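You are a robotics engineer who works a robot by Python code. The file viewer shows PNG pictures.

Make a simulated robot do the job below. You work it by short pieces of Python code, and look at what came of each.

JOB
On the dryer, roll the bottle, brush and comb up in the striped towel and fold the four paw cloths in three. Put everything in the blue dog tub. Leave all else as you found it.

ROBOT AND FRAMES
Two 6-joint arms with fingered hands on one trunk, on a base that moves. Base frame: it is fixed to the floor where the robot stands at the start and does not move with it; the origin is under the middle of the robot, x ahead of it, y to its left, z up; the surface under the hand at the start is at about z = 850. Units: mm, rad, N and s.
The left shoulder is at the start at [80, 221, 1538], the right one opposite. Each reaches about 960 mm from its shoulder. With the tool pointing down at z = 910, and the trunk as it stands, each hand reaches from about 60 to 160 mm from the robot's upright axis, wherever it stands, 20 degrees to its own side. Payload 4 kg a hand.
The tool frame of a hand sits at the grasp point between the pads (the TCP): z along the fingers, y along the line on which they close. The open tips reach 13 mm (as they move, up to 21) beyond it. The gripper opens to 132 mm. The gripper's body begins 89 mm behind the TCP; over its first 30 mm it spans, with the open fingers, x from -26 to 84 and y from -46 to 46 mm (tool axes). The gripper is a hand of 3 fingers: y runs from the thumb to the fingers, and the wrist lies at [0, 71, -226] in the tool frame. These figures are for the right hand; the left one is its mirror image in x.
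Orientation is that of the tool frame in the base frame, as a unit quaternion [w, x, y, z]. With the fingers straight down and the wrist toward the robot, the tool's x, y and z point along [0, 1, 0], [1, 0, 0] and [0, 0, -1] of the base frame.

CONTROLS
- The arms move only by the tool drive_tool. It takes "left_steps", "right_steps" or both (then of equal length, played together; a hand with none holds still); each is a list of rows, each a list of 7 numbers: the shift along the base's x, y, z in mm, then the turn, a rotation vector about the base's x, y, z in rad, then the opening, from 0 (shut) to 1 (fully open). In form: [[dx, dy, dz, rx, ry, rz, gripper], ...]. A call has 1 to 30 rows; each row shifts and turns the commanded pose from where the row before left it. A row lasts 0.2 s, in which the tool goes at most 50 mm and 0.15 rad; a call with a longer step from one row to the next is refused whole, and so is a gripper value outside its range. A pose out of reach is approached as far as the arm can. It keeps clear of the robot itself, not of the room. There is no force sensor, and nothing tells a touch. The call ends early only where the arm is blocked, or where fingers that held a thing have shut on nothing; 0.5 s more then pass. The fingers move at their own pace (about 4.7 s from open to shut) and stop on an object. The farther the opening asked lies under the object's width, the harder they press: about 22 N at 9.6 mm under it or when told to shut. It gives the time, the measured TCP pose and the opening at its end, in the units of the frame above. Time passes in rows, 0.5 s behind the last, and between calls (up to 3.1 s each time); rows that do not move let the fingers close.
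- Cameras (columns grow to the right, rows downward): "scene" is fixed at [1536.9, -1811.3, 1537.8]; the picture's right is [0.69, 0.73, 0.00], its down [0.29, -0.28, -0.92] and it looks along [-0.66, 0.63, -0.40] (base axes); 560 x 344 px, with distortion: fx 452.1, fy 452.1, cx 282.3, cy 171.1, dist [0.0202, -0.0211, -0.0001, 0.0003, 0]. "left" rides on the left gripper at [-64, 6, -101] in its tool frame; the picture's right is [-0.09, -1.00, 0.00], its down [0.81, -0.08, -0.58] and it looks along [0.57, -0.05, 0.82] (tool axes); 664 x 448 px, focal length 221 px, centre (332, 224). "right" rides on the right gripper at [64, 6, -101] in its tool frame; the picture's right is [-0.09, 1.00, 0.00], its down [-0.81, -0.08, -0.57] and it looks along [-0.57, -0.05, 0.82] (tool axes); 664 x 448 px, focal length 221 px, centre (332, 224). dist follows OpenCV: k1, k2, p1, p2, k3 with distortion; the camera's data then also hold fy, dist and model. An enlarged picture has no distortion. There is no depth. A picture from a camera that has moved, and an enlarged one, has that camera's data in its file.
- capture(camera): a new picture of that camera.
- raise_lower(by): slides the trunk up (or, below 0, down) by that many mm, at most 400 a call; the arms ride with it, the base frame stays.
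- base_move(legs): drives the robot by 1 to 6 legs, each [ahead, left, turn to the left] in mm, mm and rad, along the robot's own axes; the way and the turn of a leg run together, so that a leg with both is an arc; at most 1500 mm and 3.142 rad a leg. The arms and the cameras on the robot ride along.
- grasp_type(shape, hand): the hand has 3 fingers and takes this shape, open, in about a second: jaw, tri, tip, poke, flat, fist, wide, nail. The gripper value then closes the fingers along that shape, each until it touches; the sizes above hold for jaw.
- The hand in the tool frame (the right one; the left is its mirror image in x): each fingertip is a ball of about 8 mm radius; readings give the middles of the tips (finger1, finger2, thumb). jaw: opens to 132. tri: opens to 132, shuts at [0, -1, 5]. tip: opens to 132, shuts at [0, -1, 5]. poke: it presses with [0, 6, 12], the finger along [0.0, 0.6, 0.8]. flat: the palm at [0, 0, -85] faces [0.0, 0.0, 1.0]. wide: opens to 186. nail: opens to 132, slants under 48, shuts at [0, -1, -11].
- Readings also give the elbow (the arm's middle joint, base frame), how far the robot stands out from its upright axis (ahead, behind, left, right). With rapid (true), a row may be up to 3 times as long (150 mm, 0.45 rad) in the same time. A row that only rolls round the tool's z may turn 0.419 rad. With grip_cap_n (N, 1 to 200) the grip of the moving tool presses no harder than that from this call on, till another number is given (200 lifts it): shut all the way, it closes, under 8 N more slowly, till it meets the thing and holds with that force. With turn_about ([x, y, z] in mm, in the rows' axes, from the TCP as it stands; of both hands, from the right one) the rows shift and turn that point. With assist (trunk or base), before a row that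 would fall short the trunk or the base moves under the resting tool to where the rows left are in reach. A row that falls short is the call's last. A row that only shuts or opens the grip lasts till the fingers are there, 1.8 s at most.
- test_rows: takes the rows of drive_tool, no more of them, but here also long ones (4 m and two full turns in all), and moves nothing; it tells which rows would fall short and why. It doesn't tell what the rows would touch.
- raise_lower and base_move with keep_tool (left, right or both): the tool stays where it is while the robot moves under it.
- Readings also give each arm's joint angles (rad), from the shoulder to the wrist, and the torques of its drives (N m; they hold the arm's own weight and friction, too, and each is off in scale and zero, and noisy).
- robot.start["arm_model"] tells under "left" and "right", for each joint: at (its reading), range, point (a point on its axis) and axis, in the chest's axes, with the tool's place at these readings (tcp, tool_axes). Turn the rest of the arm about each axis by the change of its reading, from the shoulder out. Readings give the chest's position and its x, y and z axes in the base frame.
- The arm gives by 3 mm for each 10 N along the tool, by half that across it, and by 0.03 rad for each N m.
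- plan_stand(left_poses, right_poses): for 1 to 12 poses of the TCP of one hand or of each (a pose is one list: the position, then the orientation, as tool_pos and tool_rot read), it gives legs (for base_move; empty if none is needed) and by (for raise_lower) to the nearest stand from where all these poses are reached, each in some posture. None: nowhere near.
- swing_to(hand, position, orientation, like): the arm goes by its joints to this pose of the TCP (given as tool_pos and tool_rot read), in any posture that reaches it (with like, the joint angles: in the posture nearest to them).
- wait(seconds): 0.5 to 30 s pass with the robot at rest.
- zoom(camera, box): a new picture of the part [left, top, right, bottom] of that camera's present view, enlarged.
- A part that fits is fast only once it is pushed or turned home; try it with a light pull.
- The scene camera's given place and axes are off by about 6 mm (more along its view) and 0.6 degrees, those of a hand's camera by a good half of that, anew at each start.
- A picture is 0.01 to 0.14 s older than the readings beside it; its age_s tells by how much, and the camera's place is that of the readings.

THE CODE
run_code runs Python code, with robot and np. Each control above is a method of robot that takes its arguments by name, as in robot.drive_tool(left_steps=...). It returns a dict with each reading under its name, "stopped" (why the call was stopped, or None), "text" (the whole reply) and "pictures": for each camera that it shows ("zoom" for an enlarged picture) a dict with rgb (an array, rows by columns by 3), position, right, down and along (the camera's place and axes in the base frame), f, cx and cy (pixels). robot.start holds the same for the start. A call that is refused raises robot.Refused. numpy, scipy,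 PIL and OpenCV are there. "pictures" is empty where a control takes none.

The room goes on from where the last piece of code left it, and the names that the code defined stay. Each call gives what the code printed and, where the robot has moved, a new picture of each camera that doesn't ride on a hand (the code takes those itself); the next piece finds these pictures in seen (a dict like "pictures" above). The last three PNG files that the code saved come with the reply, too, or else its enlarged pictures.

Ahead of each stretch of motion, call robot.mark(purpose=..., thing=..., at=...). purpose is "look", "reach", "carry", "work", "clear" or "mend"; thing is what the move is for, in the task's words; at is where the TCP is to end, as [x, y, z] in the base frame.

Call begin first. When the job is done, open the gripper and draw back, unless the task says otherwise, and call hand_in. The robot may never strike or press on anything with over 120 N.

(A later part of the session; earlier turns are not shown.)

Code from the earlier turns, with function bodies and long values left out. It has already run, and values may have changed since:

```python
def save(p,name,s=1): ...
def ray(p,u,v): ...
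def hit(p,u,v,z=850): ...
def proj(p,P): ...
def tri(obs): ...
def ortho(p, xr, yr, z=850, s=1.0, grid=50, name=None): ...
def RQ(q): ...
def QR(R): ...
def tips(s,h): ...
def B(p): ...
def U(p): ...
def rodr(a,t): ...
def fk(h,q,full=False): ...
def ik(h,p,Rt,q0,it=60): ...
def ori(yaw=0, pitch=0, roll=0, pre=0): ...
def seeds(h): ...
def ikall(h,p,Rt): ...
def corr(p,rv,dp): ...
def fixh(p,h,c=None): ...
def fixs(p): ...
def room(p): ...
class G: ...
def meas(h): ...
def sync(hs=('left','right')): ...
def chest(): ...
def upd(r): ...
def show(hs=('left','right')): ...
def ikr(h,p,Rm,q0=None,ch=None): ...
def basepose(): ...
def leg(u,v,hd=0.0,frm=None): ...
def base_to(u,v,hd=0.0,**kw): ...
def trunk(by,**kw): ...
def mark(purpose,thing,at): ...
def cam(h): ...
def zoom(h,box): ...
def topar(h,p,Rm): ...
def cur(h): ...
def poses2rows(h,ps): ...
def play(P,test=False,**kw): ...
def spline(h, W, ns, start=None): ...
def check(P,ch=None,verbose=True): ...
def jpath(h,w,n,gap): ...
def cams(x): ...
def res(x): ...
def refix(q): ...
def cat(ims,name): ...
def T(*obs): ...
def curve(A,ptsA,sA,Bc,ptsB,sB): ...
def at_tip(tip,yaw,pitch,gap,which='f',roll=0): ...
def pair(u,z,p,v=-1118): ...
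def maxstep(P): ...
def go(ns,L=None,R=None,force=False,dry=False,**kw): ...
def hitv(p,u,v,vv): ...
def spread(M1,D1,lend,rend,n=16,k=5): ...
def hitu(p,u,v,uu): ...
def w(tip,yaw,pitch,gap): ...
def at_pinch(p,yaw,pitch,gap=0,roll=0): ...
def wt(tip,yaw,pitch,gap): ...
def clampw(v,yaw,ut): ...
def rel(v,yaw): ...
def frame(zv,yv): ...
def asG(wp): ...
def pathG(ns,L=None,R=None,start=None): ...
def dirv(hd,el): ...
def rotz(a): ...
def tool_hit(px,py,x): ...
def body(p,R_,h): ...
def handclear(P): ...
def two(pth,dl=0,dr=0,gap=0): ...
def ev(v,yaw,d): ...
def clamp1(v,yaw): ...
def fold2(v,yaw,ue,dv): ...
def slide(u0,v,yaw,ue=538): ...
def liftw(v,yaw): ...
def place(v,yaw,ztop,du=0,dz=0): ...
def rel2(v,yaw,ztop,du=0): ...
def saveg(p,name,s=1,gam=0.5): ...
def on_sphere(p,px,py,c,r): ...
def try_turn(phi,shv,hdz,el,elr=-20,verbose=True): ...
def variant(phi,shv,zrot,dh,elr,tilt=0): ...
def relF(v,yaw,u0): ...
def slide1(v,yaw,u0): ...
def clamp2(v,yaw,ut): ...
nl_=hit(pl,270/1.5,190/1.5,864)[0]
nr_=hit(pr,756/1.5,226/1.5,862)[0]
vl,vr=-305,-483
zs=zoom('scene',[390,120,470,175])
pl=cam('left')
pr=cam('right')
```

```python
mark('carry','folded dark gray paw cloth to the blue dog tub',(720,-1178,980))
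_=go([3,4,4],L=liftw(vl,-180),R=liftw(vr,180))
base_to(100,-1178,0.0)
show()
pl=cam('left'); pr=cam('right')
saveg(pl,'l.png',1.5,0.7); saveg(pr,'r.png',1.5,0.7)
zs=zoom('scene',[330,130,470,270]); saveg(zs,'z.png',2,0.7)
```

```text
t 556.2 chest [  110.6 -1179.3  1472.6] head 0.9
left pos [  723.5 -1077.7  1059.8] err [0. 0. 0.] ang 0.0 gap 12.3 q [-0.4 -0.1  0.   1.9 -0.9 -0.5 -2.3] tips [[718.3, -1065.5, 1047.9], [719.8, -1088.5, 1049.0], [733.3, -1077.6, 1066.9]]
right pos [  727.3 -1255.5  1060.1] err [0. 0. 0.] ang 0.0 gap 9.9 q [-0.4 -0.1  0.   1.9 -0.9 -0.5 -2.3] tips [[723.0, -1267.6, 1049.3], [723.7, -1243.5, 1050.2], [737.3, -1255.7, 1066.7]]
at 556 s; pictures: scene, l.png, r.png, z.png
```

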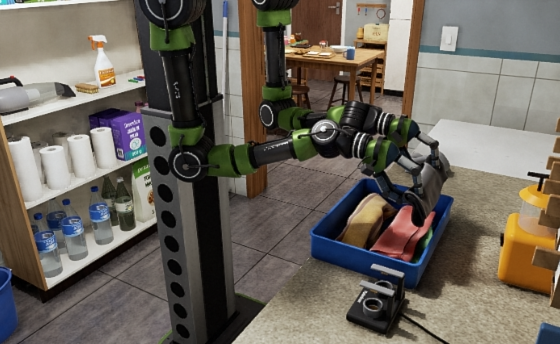

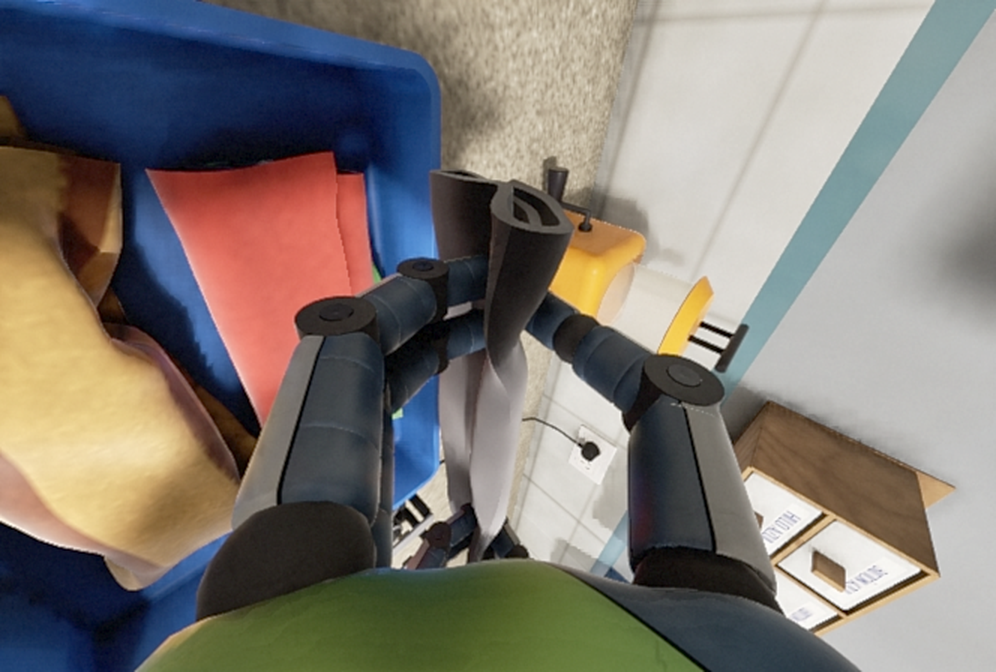

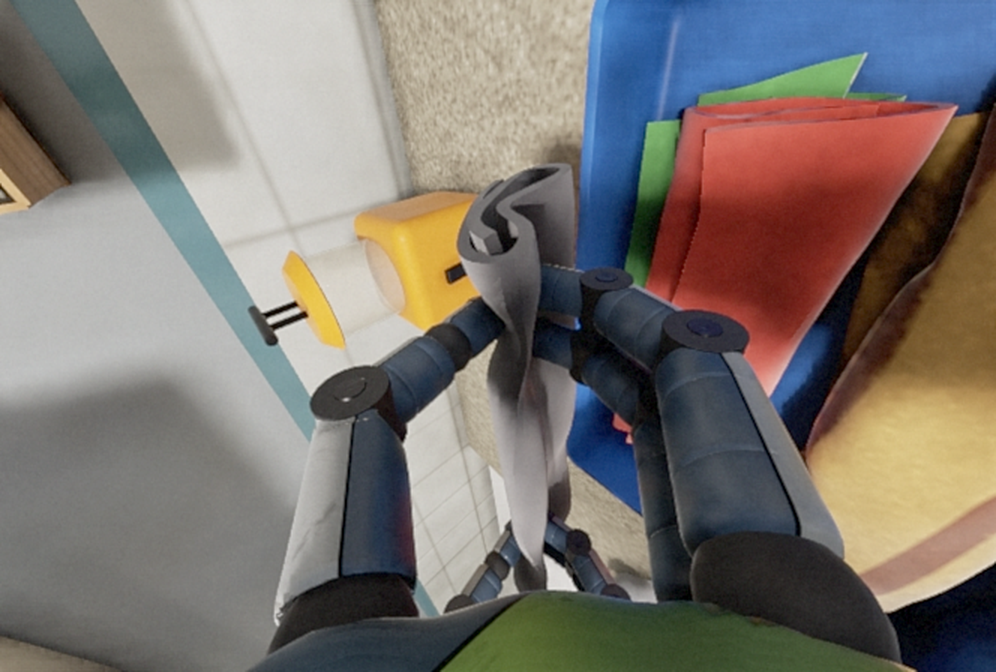

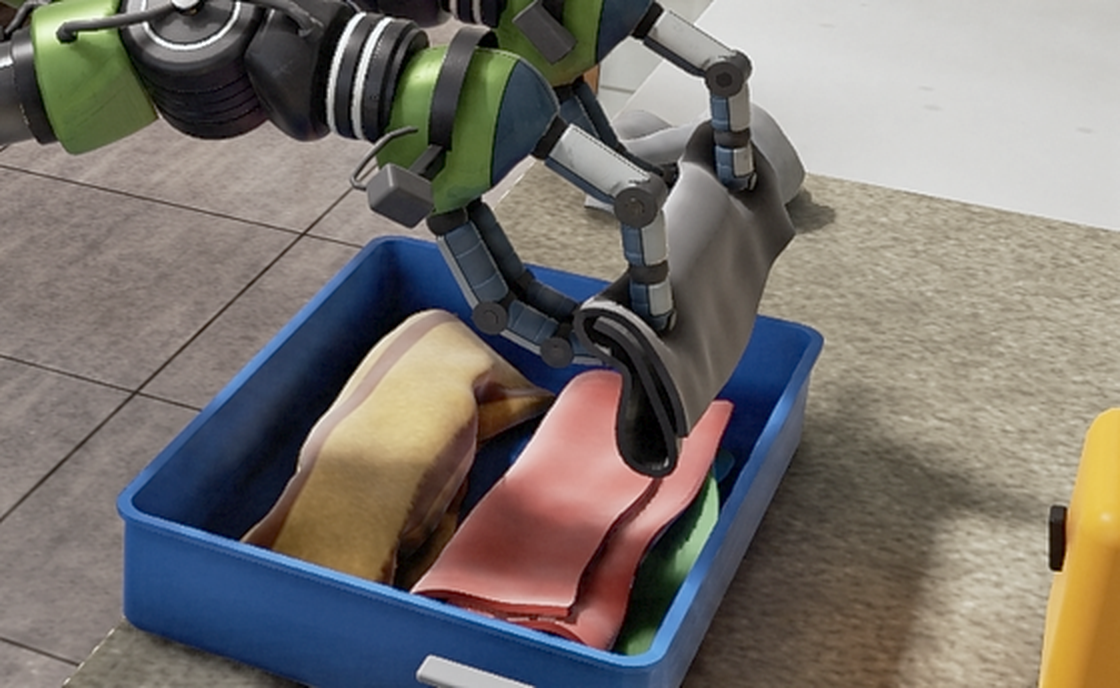

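```python
print('far fold R',np.round(T((pr,562,166,1.5),(zs,660,476,2)),1))
print('red far L',np.round(T((pl,364,174,1.5),(zs,731,402,2)),1))
print('red near R',np.round(T((pr,957,107,1.5),(zs,413,593,2)),1),'red flap R',np.round(T((pr,705,129,1.5),(zs,570,614,2)),1))
print('red near L',np.round(T((pl,146,170,1.5),(zs,578,376,2)),1), 'far R',np.round(hit(pr,686/1.5,109/1.5,912)))
```

```text
far fold R [  757.2 -1292.8  1003.9     3.8]
red far L [  745.1 -1054.9   923.5     0.5]
red near R [  651.9 -1304.7   915.1     2.2] red flap R [  728.3 -1299.7   925.6     0.8]
red near L [  655.9 -1050.6   914.1     3.3] far R [  744. -1308.   912.]
at 556 s; pictures: none, as the robot has not moved
```

```python
a,b=-1089.5,-1267.5
def place3(v,yaw,ztop,du=0):
    return [[720+du,v,ztop+100,yaw,47,0,0],[719+du,v,ztop+57,yaw,46,0,0],[707+du,v,ztop+43,yaw,44,0,0],[698+du,v,ztop+30,yaw,40,0,0]]
_=go([3,3,2,2],L=place3(a,-180,920,0),R=place3(b,180,920,-1))
pl=cam('left'); pr=cam('right')
saveg(pl,'l.png',1.2,0.7); saveg(pr,'r.png',1.2,0.7)
zs=zoom('scene',[330,150,470,270]); saveg(zs,'z.png',1.6,0.7)
```

```text
at 560 s; pictures: scene, l.png, r.png, z.png
```

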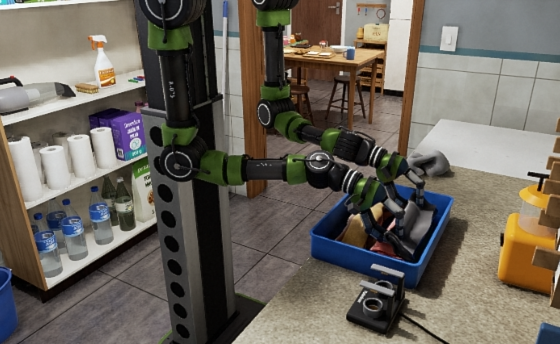

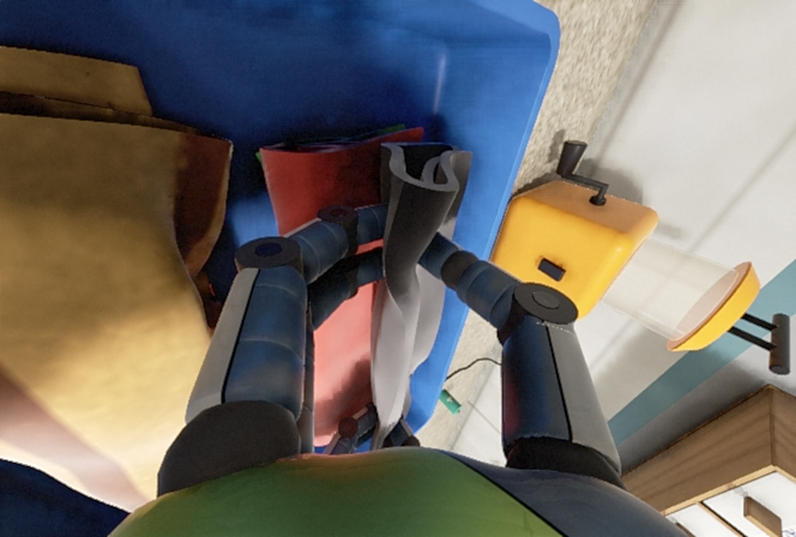

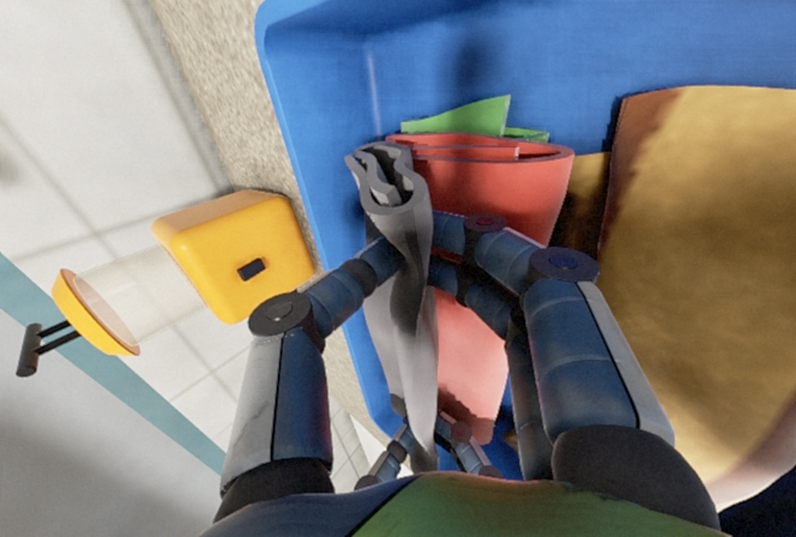

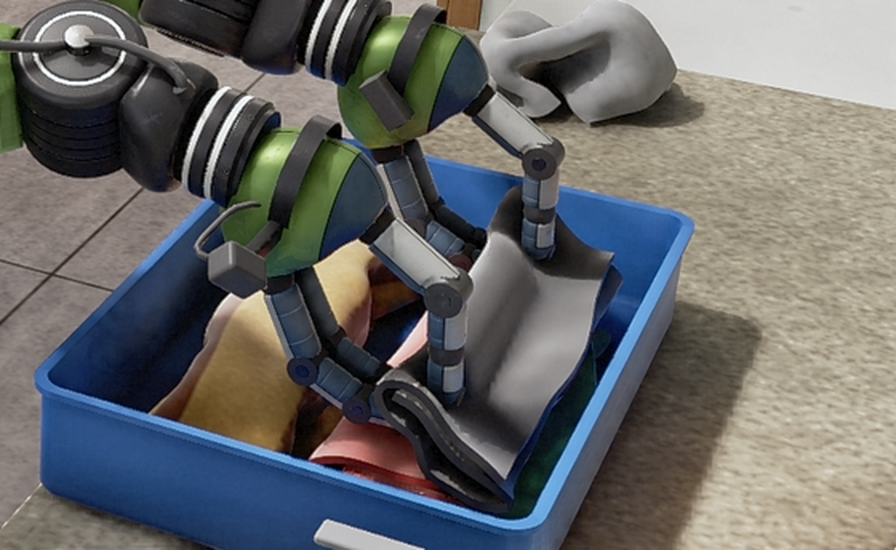

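```python
mark('clear','folded dark gray paw cloth in the tub',(670,-1178,1020))
def rel3(v,yaw,ztop): return [[693,v,ztop+28,yaw,38,0,0], w((676,v,ztop+18),yaw,28,22), w((652,v,ztop+22),yaw,14,34), w((643,v,ztop+42),yaw,8,40), w((643,v,1008),yaw,8,44)]
_=go([1,4,3,2,2],L=rel3(a,-180,920),R=rel3(b,180,920))
show()
pl=cam('left'); pr=cam('right')
saveg(pl,'l.png',1.5,0.7); saveg(pr,'r.png',1.5,0.7)
zs=zoom('scene',[330,150,470,270]); saveg(zs,'z.png',1.6,0.7)
```

```text
t 563.0 chest [  111.2 -1178.6  1472.6] head 0.9
left pos [  671.8 -1088.8  1017.2] err [-0.2  0.7  0.1] ang 0.3 gap 43.3 q [-0.4  0.1  0.   1.9 -0.3 -1.3 -2.8] tips [[642.8, -1077.3, 1008.2], [643.2, -1100.5, 1007.5], [702.9, -1088.8, 1017.3]]
right pos [  672.1 -1268.   1017.1] err [ 0.1 -0.5 -0. ] ang 0.2 gap 42.7 q [-0.3  0.1  0.   1.9 -0.3 -1.3 -2.8] tips [[643.4, -1280.0, 1007.8], [643.0, -1255.8, 1008.0], [703.2, -1267.9, 1018.0]]
at 563 s; pictures: scene, l.png, r.png, z.png
```

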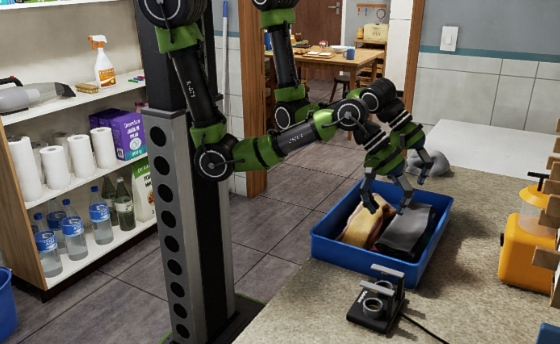

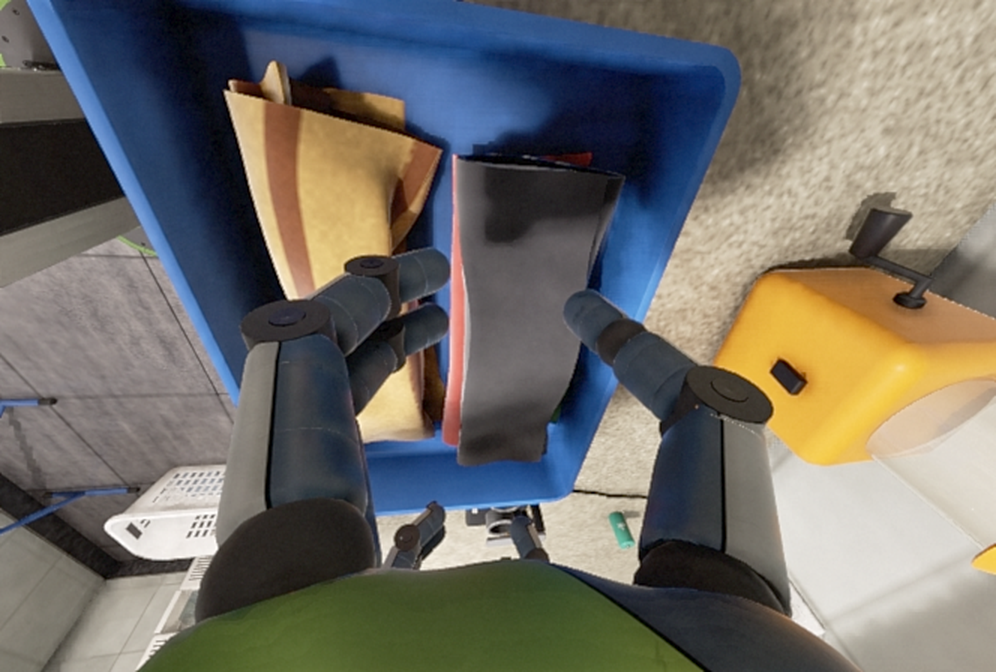

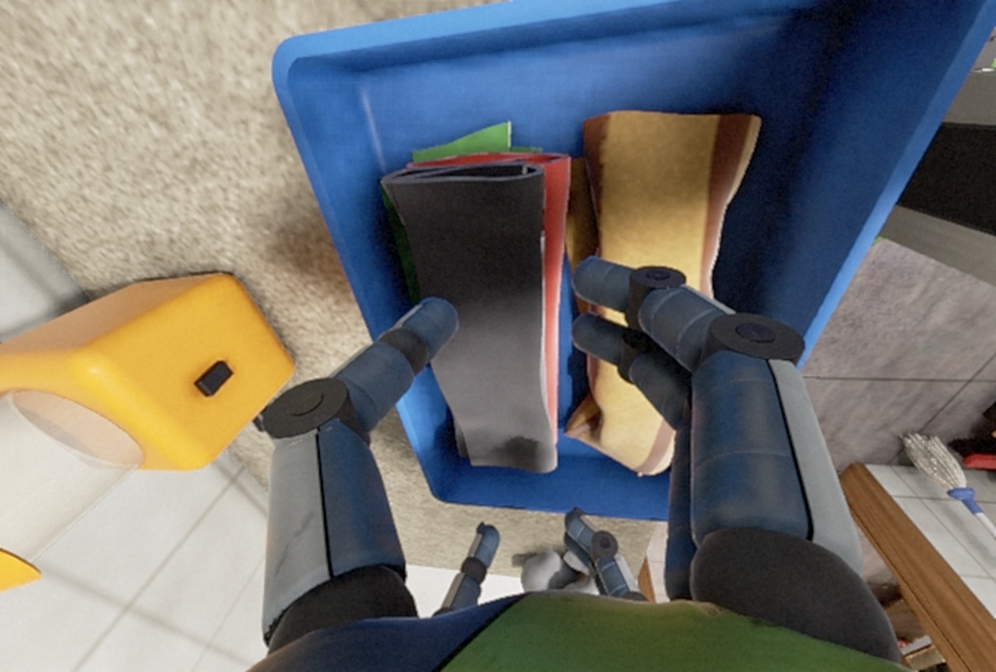

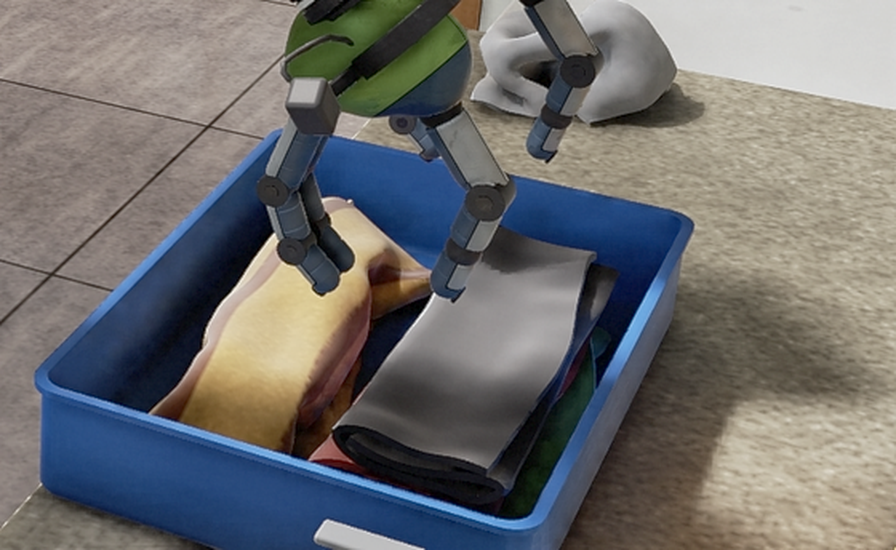

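```python
mark('reach','light gray paw cloth',(612,-700,1017))
base_to(48,-700,0.0)
show()
pl=cam('left'); pr=cam('right')
saveg(pl,'l.png',1.5,0.9); saveg(pr,'r.png',1.5,0.9)
```

```text
t 566.1 chest [  54.1 -699.7 1472.6] head -0.5
left pos [ 617.1 -624.  1017.2] err [0. 0. 0.] ang 0.0 gap 43.3 q [-0.4  0.1  0.   1.9 -0.3 -1.3 -2.8] tips [[588.4, -611.7, 1008.2], [588.2, -634.9, 1007.5], [648.2, -624.7, 1017.3]]
right pos [ 612.7 -802.2 1016.6] err [0. 0. 0.] ang 0.0 gap 42.7 q [-0.3  0.1  0.   1.9 -0.3 -1.3 -2.8] tips [[583.7, -813.5, 1007.3], [583.9, -789.3, 1007.5], [643.8, -802.8, 1017.5]]
at 566 s; pictures: scene, l.png, r.png
```

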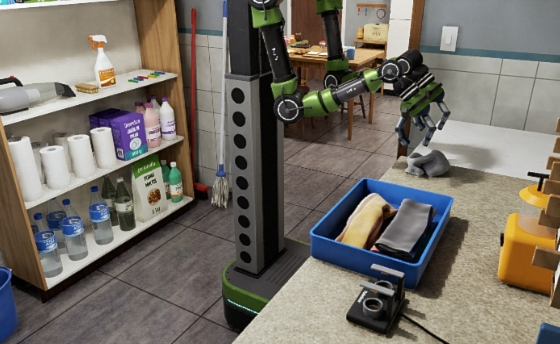

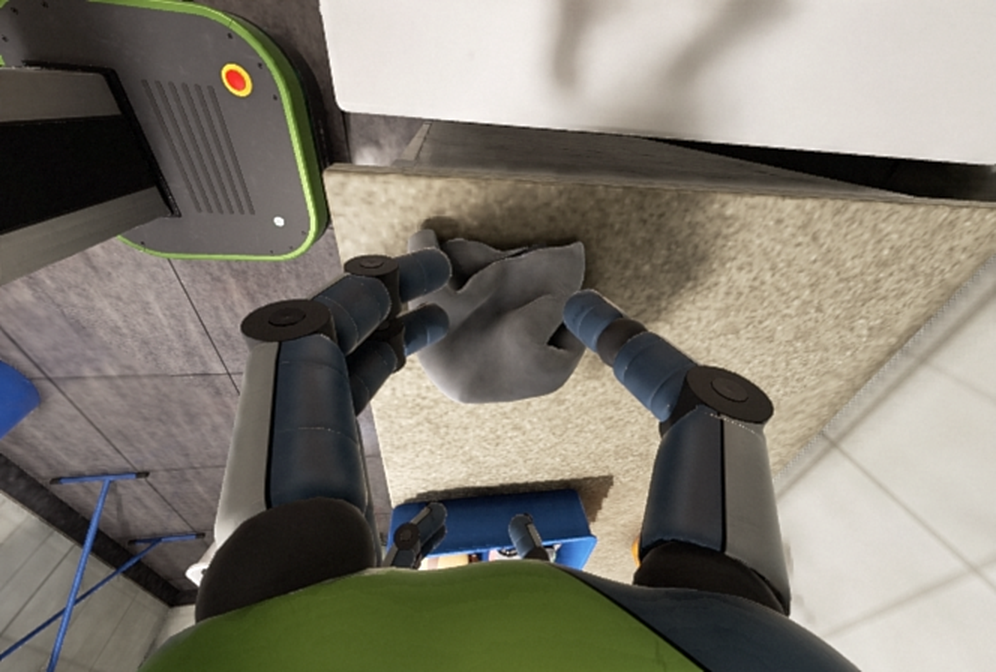

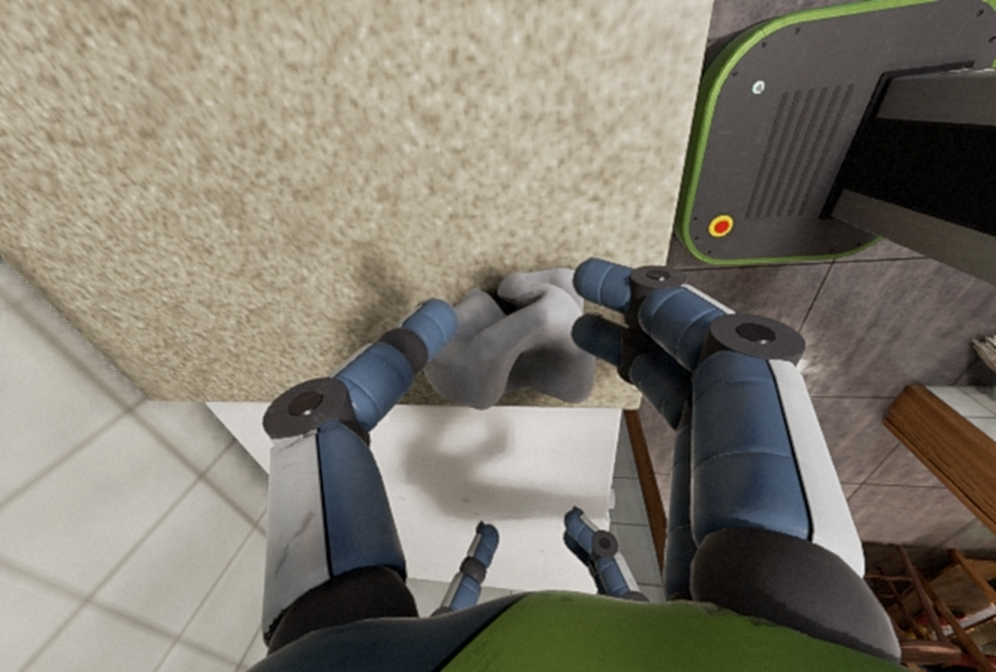

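```python
zl=zoom('left',[255,135,410,280]); saveg(zl,'z1.png',1.6,0.8)
zr=zoom('right',[270,160,420,285]); saveg(zr,'z2.png',1.6,0.8)
zg=zoom('scene',[400,142,460,184]); saveg(zg,'z.png',2,0.8)
```

```text
at 566 s; pictures: z1.png, z2.png, z.png
```

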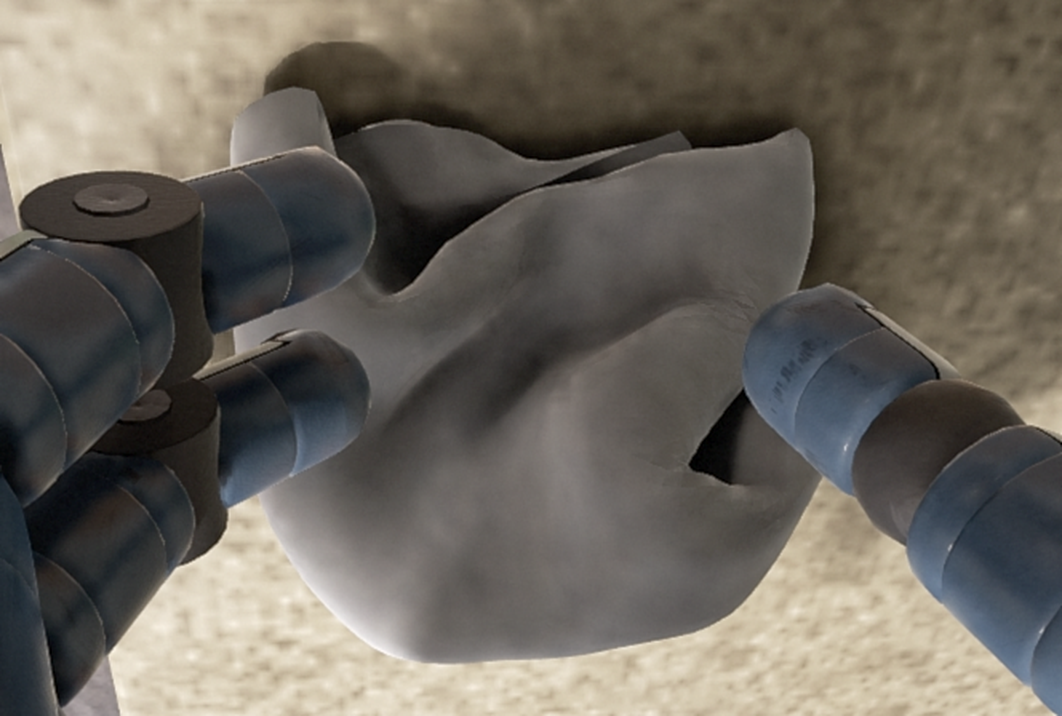

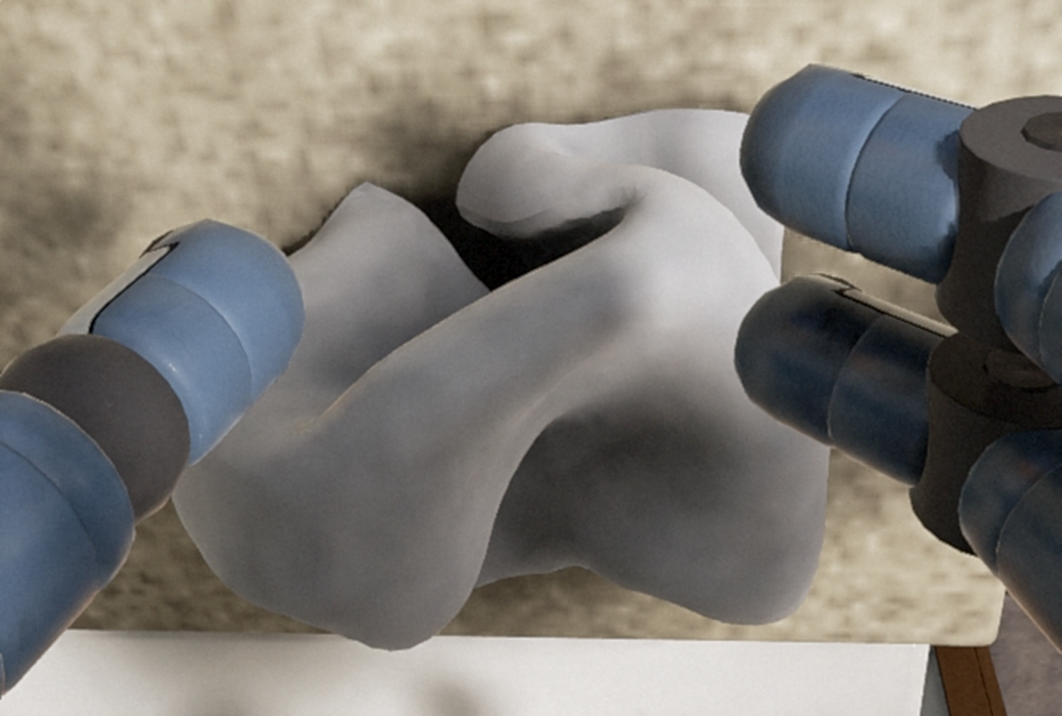

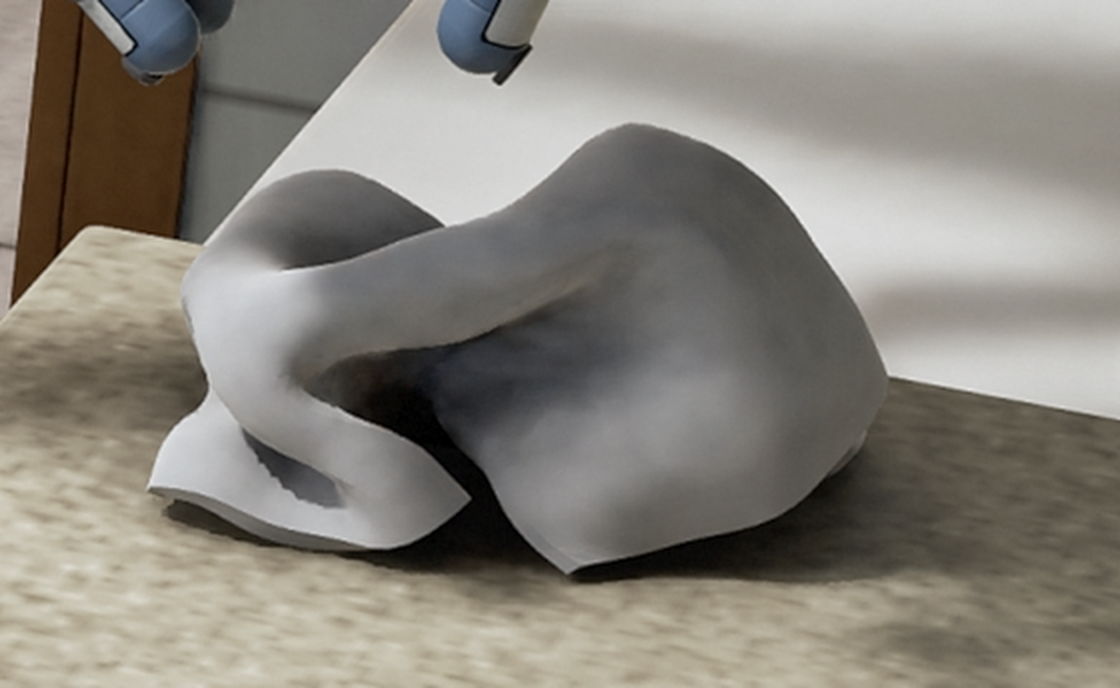

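```python
print('far bulge',np.round(T((zl,815,480,1.6),(zg,888,385,2))), 'corner',np.round(hit(zg,150/2,487/2,889.6)))
_=curve(zr,[(783,230),(782,270)],1.6,zg,[(150,487),(165,440),(205,405)],2)
_=curve(zr,[(640,167),(700,188),(745,235),(775,285)],1.6,zg,[(345,485),(290,460),(240,425),(208,385),(185,300)],2)
Lw=[[720,-660,1012,-180,4,0,40], w((750,-688,950),-180,1,36), w((748,-690,899),-180,1,36), w((700,-690,899),-180,1,36), w((643,-690,899),-180,1,36)]
Rw=[[560,-795,1005,180,20,0,40],[490,-775,975,180,42,0,36],[455,-760,935,180,60,0,32],[445,-755,918,180,66,0,30],None]
P=pathG([4,3,3,3,4],L=Lw,R=Rw); print(check(P),handclear(P).min()); play(P,test=True)
P2=pathG([4,3,3,3,4,4],R=Rw+[[508,-750,893,180,70,0,20]]); check(P2)
```

```text
far bulge [ 709. -716.  922.    6.] corner [ 580. -761.  890.]
(783, 230) [[577.3, -737.7, 892.3]]
(782, 270) [[577.2, -727.5, 890.8]]
(640, 167) [[604.7, -757.8, 901.7]]
(700, 188) [[593.7, -755.5, 906.6]]
(745, 235) [[585.6, -746.1, 908.4]]
(775, 285) [[580.4, -738.3, 913.7]]
left rows 17 step 33.6 rot 0.019 dq 0.20 qend [-0.42, 0.35, 0.0, 1.32, -0.32, -1.02, -2.64]  []
right rows 17 step 29.6 rot 0.128 dq 0.38 qend [-1.12, -0.41, 0.0, 1.58, -2.03, -1.28, -1.04]  []
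True 53.0
every row is in reach
left fingertips at the last pose, as now bent (base frame): [[810.0, -458.0, 899.0], [817.0, -480.0, 898.0], [872.0, -451.0, 901.0]]
right fingertips at the last pose, as now bent (base frame): [[644.0, -602.0, 889.0], [636.0, -579.0, 889.0], [663.0, -583.0, 945.0]]
right rows 21 step 29.6 rot 0.128 dq 0.38 qend [-0.88, -0.26, 0.0, 1.33, -2.26, -1.19, -0.81]  []
at 566 s; pictures: scene
```

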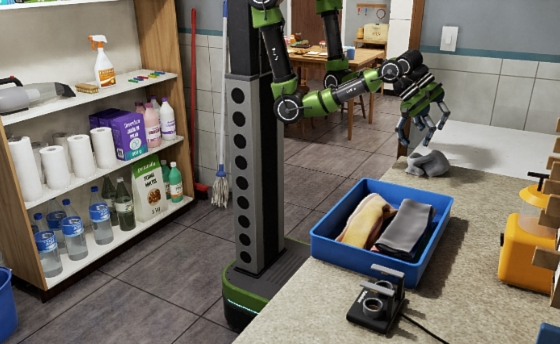

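```python
mark('work','light gray paw cloth, draw it to the counter edge',(669,-690,904))
Rw=[[560,-795,1005,180,16,0,40],[490,-780,975,180,34,0,36],[455,-765,940,180,48,0,32],[450,-760,925,180,54,0,30],None]
P=pathG([4,3,3,3,4],L=Lw,R=Rw)
if check(P): play(P)
show()
pl=cam('left'); pr=cam('right')
saveg(pl,'l.png',1.3,0.8); saveg(pr,'r.png',1.5,0.8)
zg=zoom('scene',[365,135,445,190]); saveg(zg,'z.png',2,0.8)
```

```text
left rows 17 step 33.6 rot 0.019 dq 0.20 qend [-0.42, 0.35, 0.0, 1.32, -0.32, -1.02, -2.64]  []
right rows 17 step 29.2 rot 0.105 dq 0.30 qend [-1.03, -0.47, 0.0, 1.79, -1.79, -1.06, -1.25]  []
t 570.1 chest [  52.8 -697.7 1472.6] head -0.5
left pos [ 668.6 -689.   904.8] err [-0.4  1.   0.3] ang 0.3 gap 35.2 q [-0.4  0.3  0.   1.3 -0.3 -1.  -2.6] tips [[642.6, -676.6, 897.3], [642.4, -700.7, 899.7], [695.6, -689.1, 901.2]]
right pos [ 449.8 -758.3  926.4] err [-0.2  1.7  1.4] ang 0.4 gap 31.7 q [-1.  -0.5  0.   1.8 -1.8 -1.1 -1.3] tips [[440.1, -770.6, 904.1], [440.0, -746.4, 904.3], [466.5, -758.2, 943.8]]
at 570 s; pictures: scene, l.png, r.png, z.png
```

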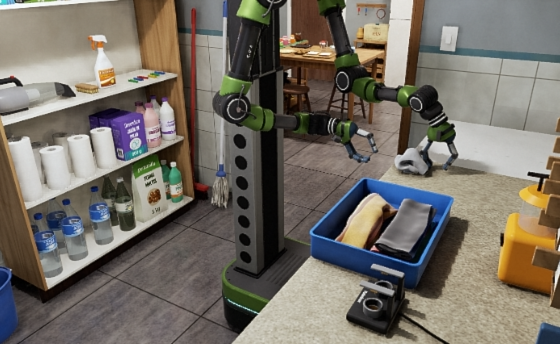

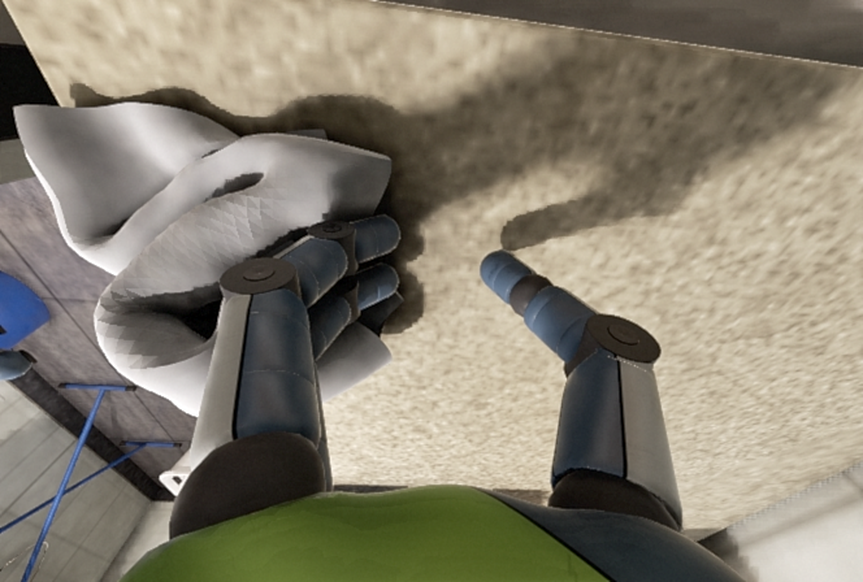

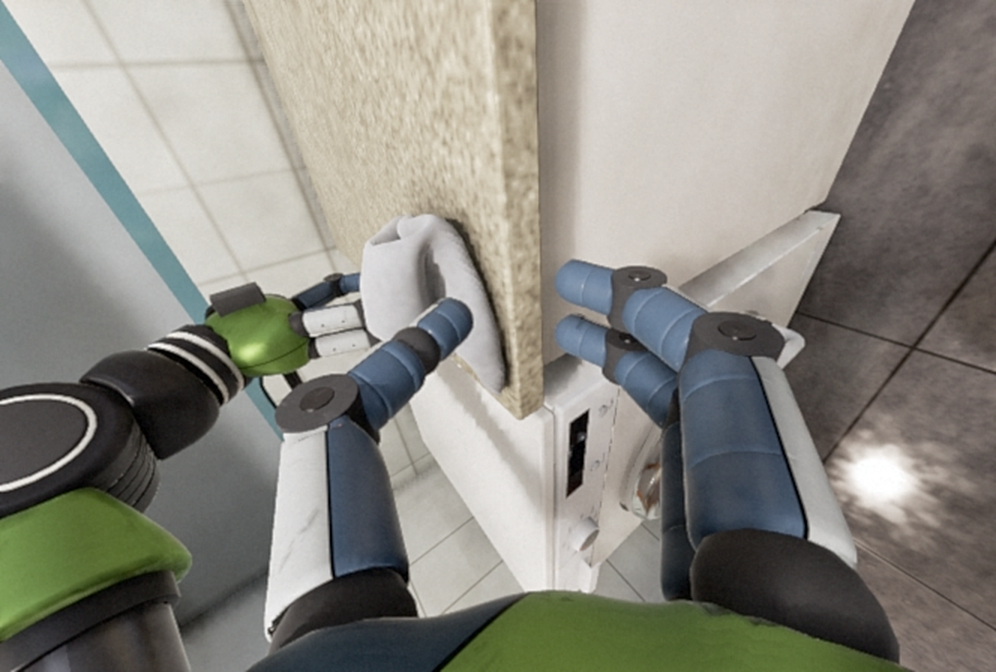

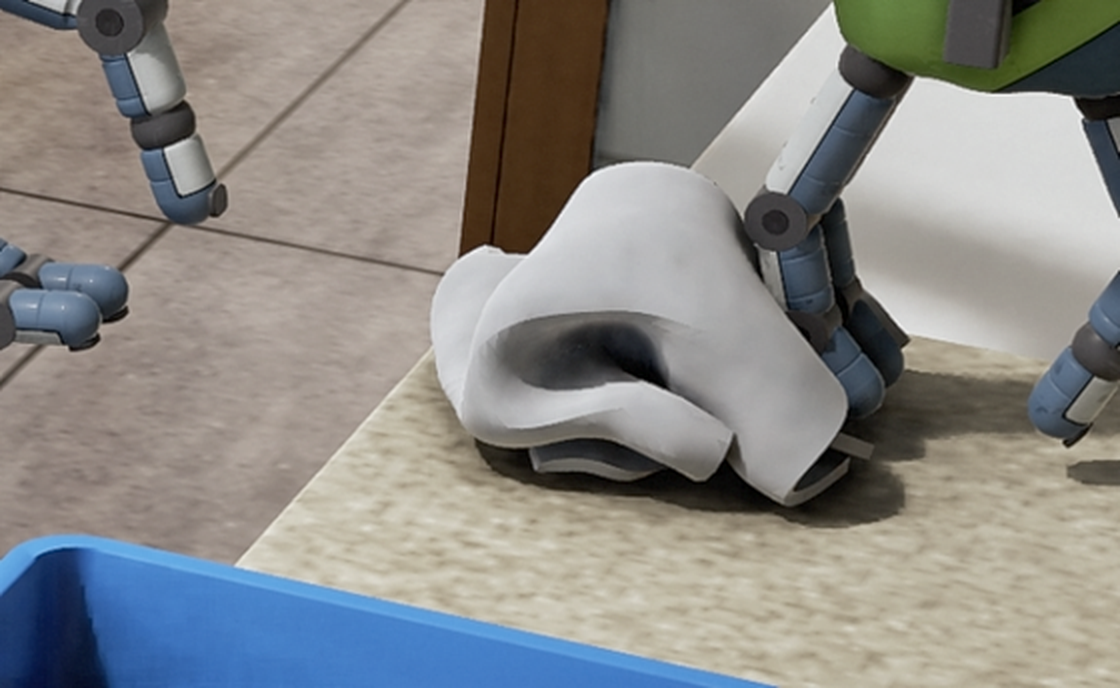

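```python
zl=zoom('left',[0,40,340,330]); saveg(zl,'z1.png',2,0.8)
zr=zoom('right',[225,125,375,280]); saveg(zr,'z2.png',1.6,0.9)
```

```text
at 570 s; pictures: z1.png, z2.png
```

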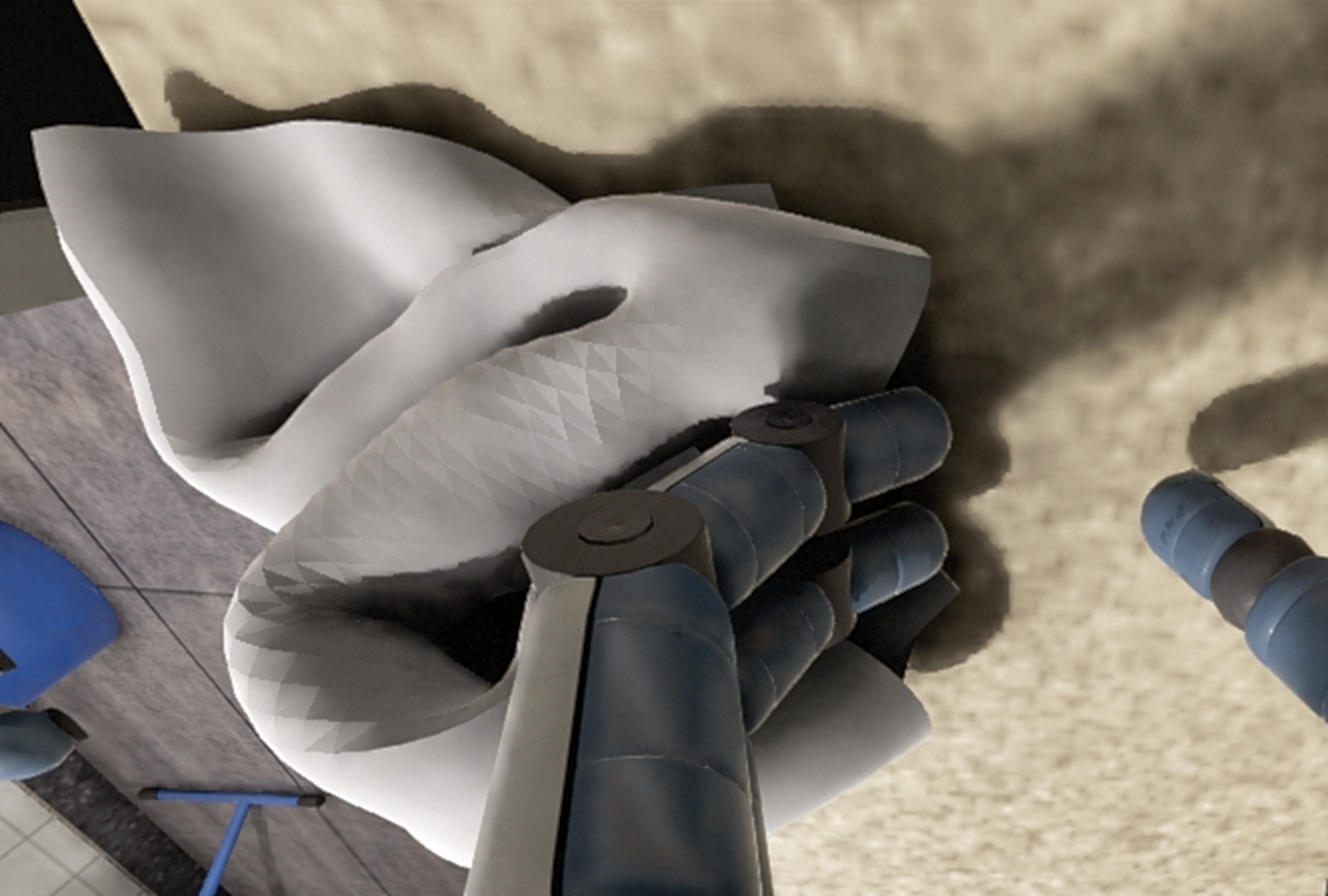

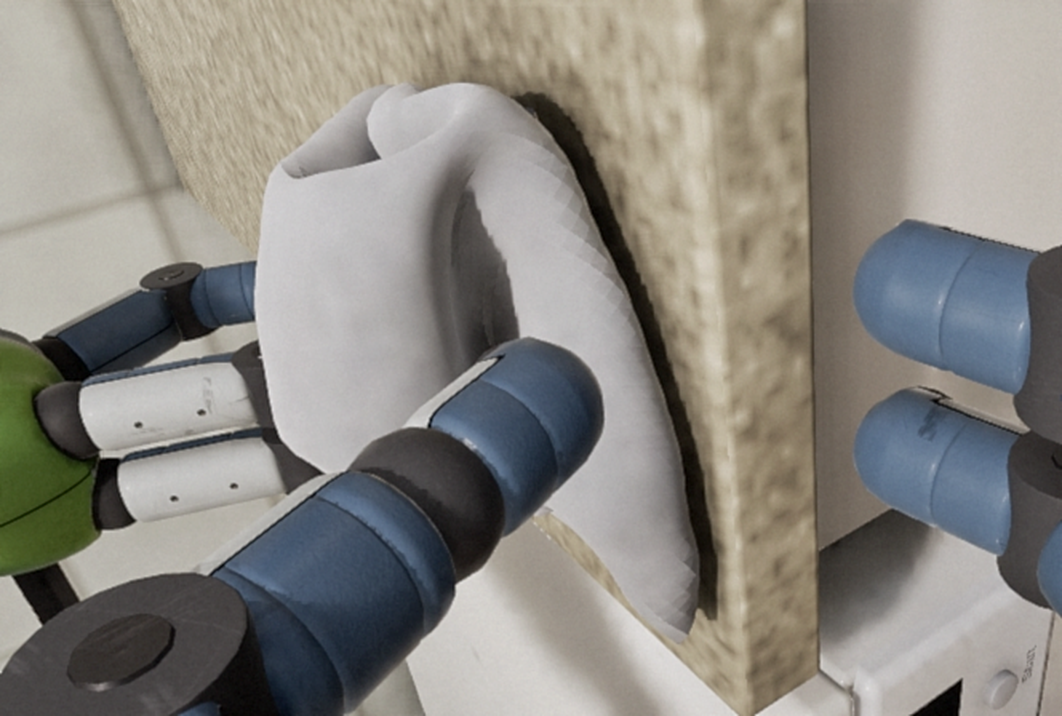

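```python
sh_t=hit(zl,1228/2,432/2,881.7); tip=np.array([695.6,-689.1,901.2]); Ld=(sh_t-tip)/(tip[2]-881.7); print('shadow per mm',np.round(Ld,2))
def by_shadow(px,sx):
    S=hit(zl,sx[0]/2,sx[1]/2,881.7); best=None
    for zz in np.arange(882,940,0.5):
        q=hit(zl,px[0]/2,px[1]/2,zz); e=np.linalg.norm((q+Ld*(zz-881.7)-S)[:2])
        if best is None or e<best[0]: best=(e,q)
    return np.round(best[1]),round(best[0],1)
print('horn',by_shadow((35,130),(175,72)), np.round(T((zl,35,130,2),(zr,683,640,1.6))))
print('far-left',by_shadow((928,255),(965,150)),'edge top',by_shadow((640,195),(750,107)))
for px in [(928,255),(915,320),(890,380),(770,208),(770,186)]: print(px,[np.round(hit(zl,px[0]/2,px[1]/2,zz)).tolist() for zz in (885,900)])
print('far right tips',np.round(T((zl,958,590,2),(zg,872,448,2))),np.round(T((zl,930,735,2),(zg,788,502,2))))
```

```text
shadow per mm [ 0.5  0.5 -1. ]
horn (array([ 524., -643.,  898.]), np.float64(1.2)) [ 521. -644.  895.    0.]
far-left (array([ 645., -647.,  900.]), np.float64(5.1)) edge top (array([ 606., -643.,  902.]), np.float64(0.8))
(928, 255) [[644.0, -650.0, 885.0], [645.0, -647.0, 900.0]]
(915, 320) [[642.0, -661.0, 885.0], [643.0, -657.0, 900.0]]
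(890, 380) [[637.0, -673.0, 885.0], [639.0, -667.0, 900.0]]
(770, 208) [[618.0, -646.0, 885.0], [623.0, -643.0, 900.0]]
(770, 186) [[618.0, -642.0, 885.0], [623.0, -640.0, 900.0]]
far right tips [ 652. -716.  891.    1.] [ 644. -764.  892.    2.]
at 570 s; pictures: none, as the robot has not moved
```

```python
mark('reach','light gray paw cloth, far left corner',(632,-665,903))
Lw=[w((660,-682,912),-180,-6,36), wt((700,-668,906),-180,-20,36), wt((682,-666,897),-180,-29,36)]
_=go([2,3,2],L=Lw)
show(['left'])
pl=cam('left'); saveg(pl,'l.png',1.3,0.8)
zl=zoom('left',[230,110,430,290]); saveg(zl,'z1.png',1.6,0.7)
zg=zoom('scene',[385,135,465,190]); saveg(zg,'z.png',2,0.8)
```

```text
t 572.1 chest [  53.7 -697.8 1472.6] head -0.5
left pos [ 660.  -664.8  913.8] err [-0.7  1.2  0.5] ang 0.3 gap 35.2 q [-0.3  0.7  0.   0.8 -0.1 -1.3 -2.8] tips [[633.8, -652.5, 920.4], [634.9, -676.5, 922.7], [681.6, -664.9, 897.0]]
at 572 s; pictures: scene, l.png, z1.png, z.png
```

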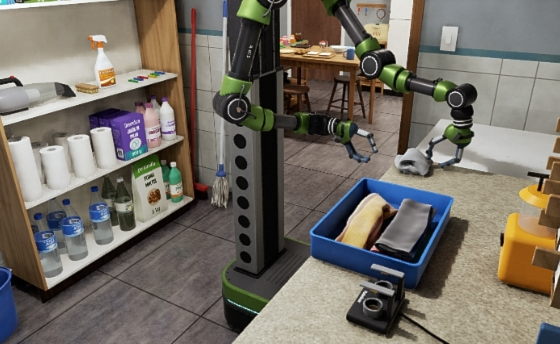

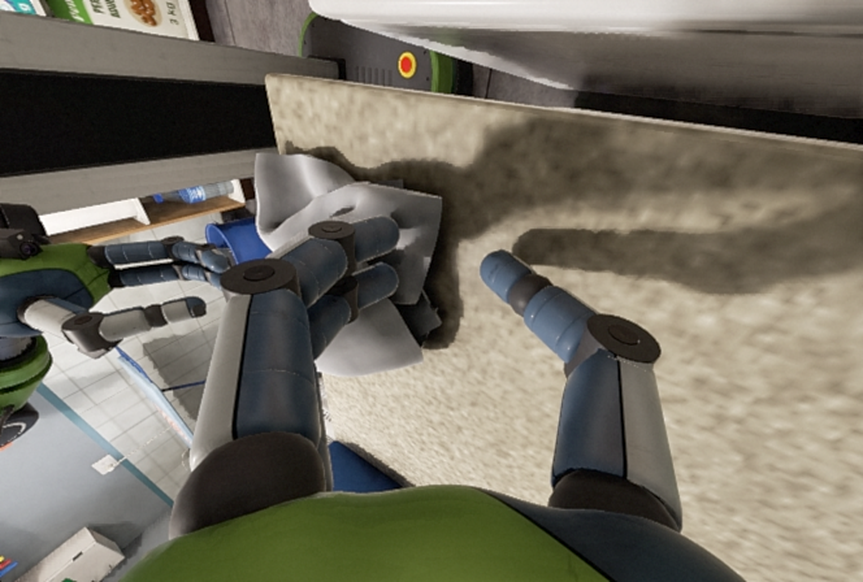

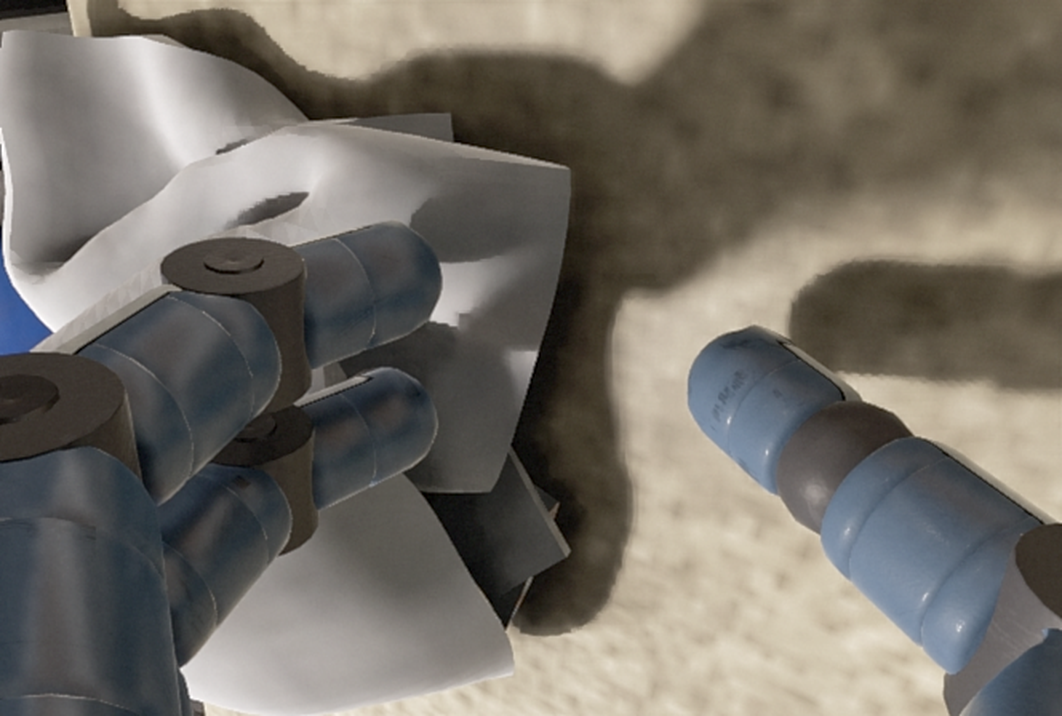

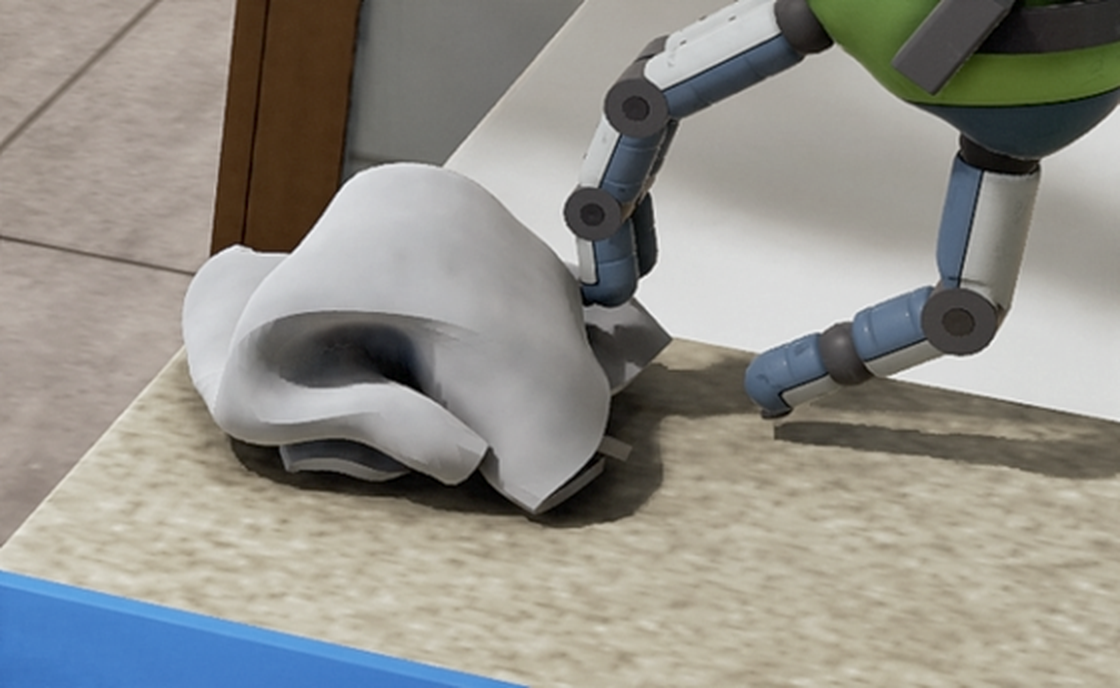

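```python
Cn=T((zl,569,170,1.6),(zg,671,340,2)); print(np.round(Cn,1))
_=curve(zl,[(565,230),(552,300),(535,370),(515,435)],1.6,zg,[(671,340),(650,362),(630,380),(608,396),(560,440)],2)
_=curve(zl,[(520,158),(450,143),(380,128)],1.6,zg,[(671,340),(650,318),(632,298),(590,262),(560,260)],2)
print('other tip',np.round(T((zl,568,552,1.6),(zg,628,452,2))), np.round(hit(zl,450/1.6,114/1.6,885)))
```

```text
[ 647.  -640.8  894.4    0.8]
(565, 230) [[644.7, -651.6, 890.5]]
(552, 300) [[644.7, -662.9, 892.3]]
(535, 370) [[643.2, -676.4, 892.8]]
(515, 435) [[640.0, -692.0, 891.7]]
(520, 158) [[640.5, -639.4, 899.3]]
(450, 143) [[632.3, -637.9, 905.1]]
(380, 128) [[623.9, -636.7, 910.0]]
other tip [ 654. -715.  890.    0.] [ 619. -640.  885.]
at 572 s; pictures: none, as the robot has not moved
```

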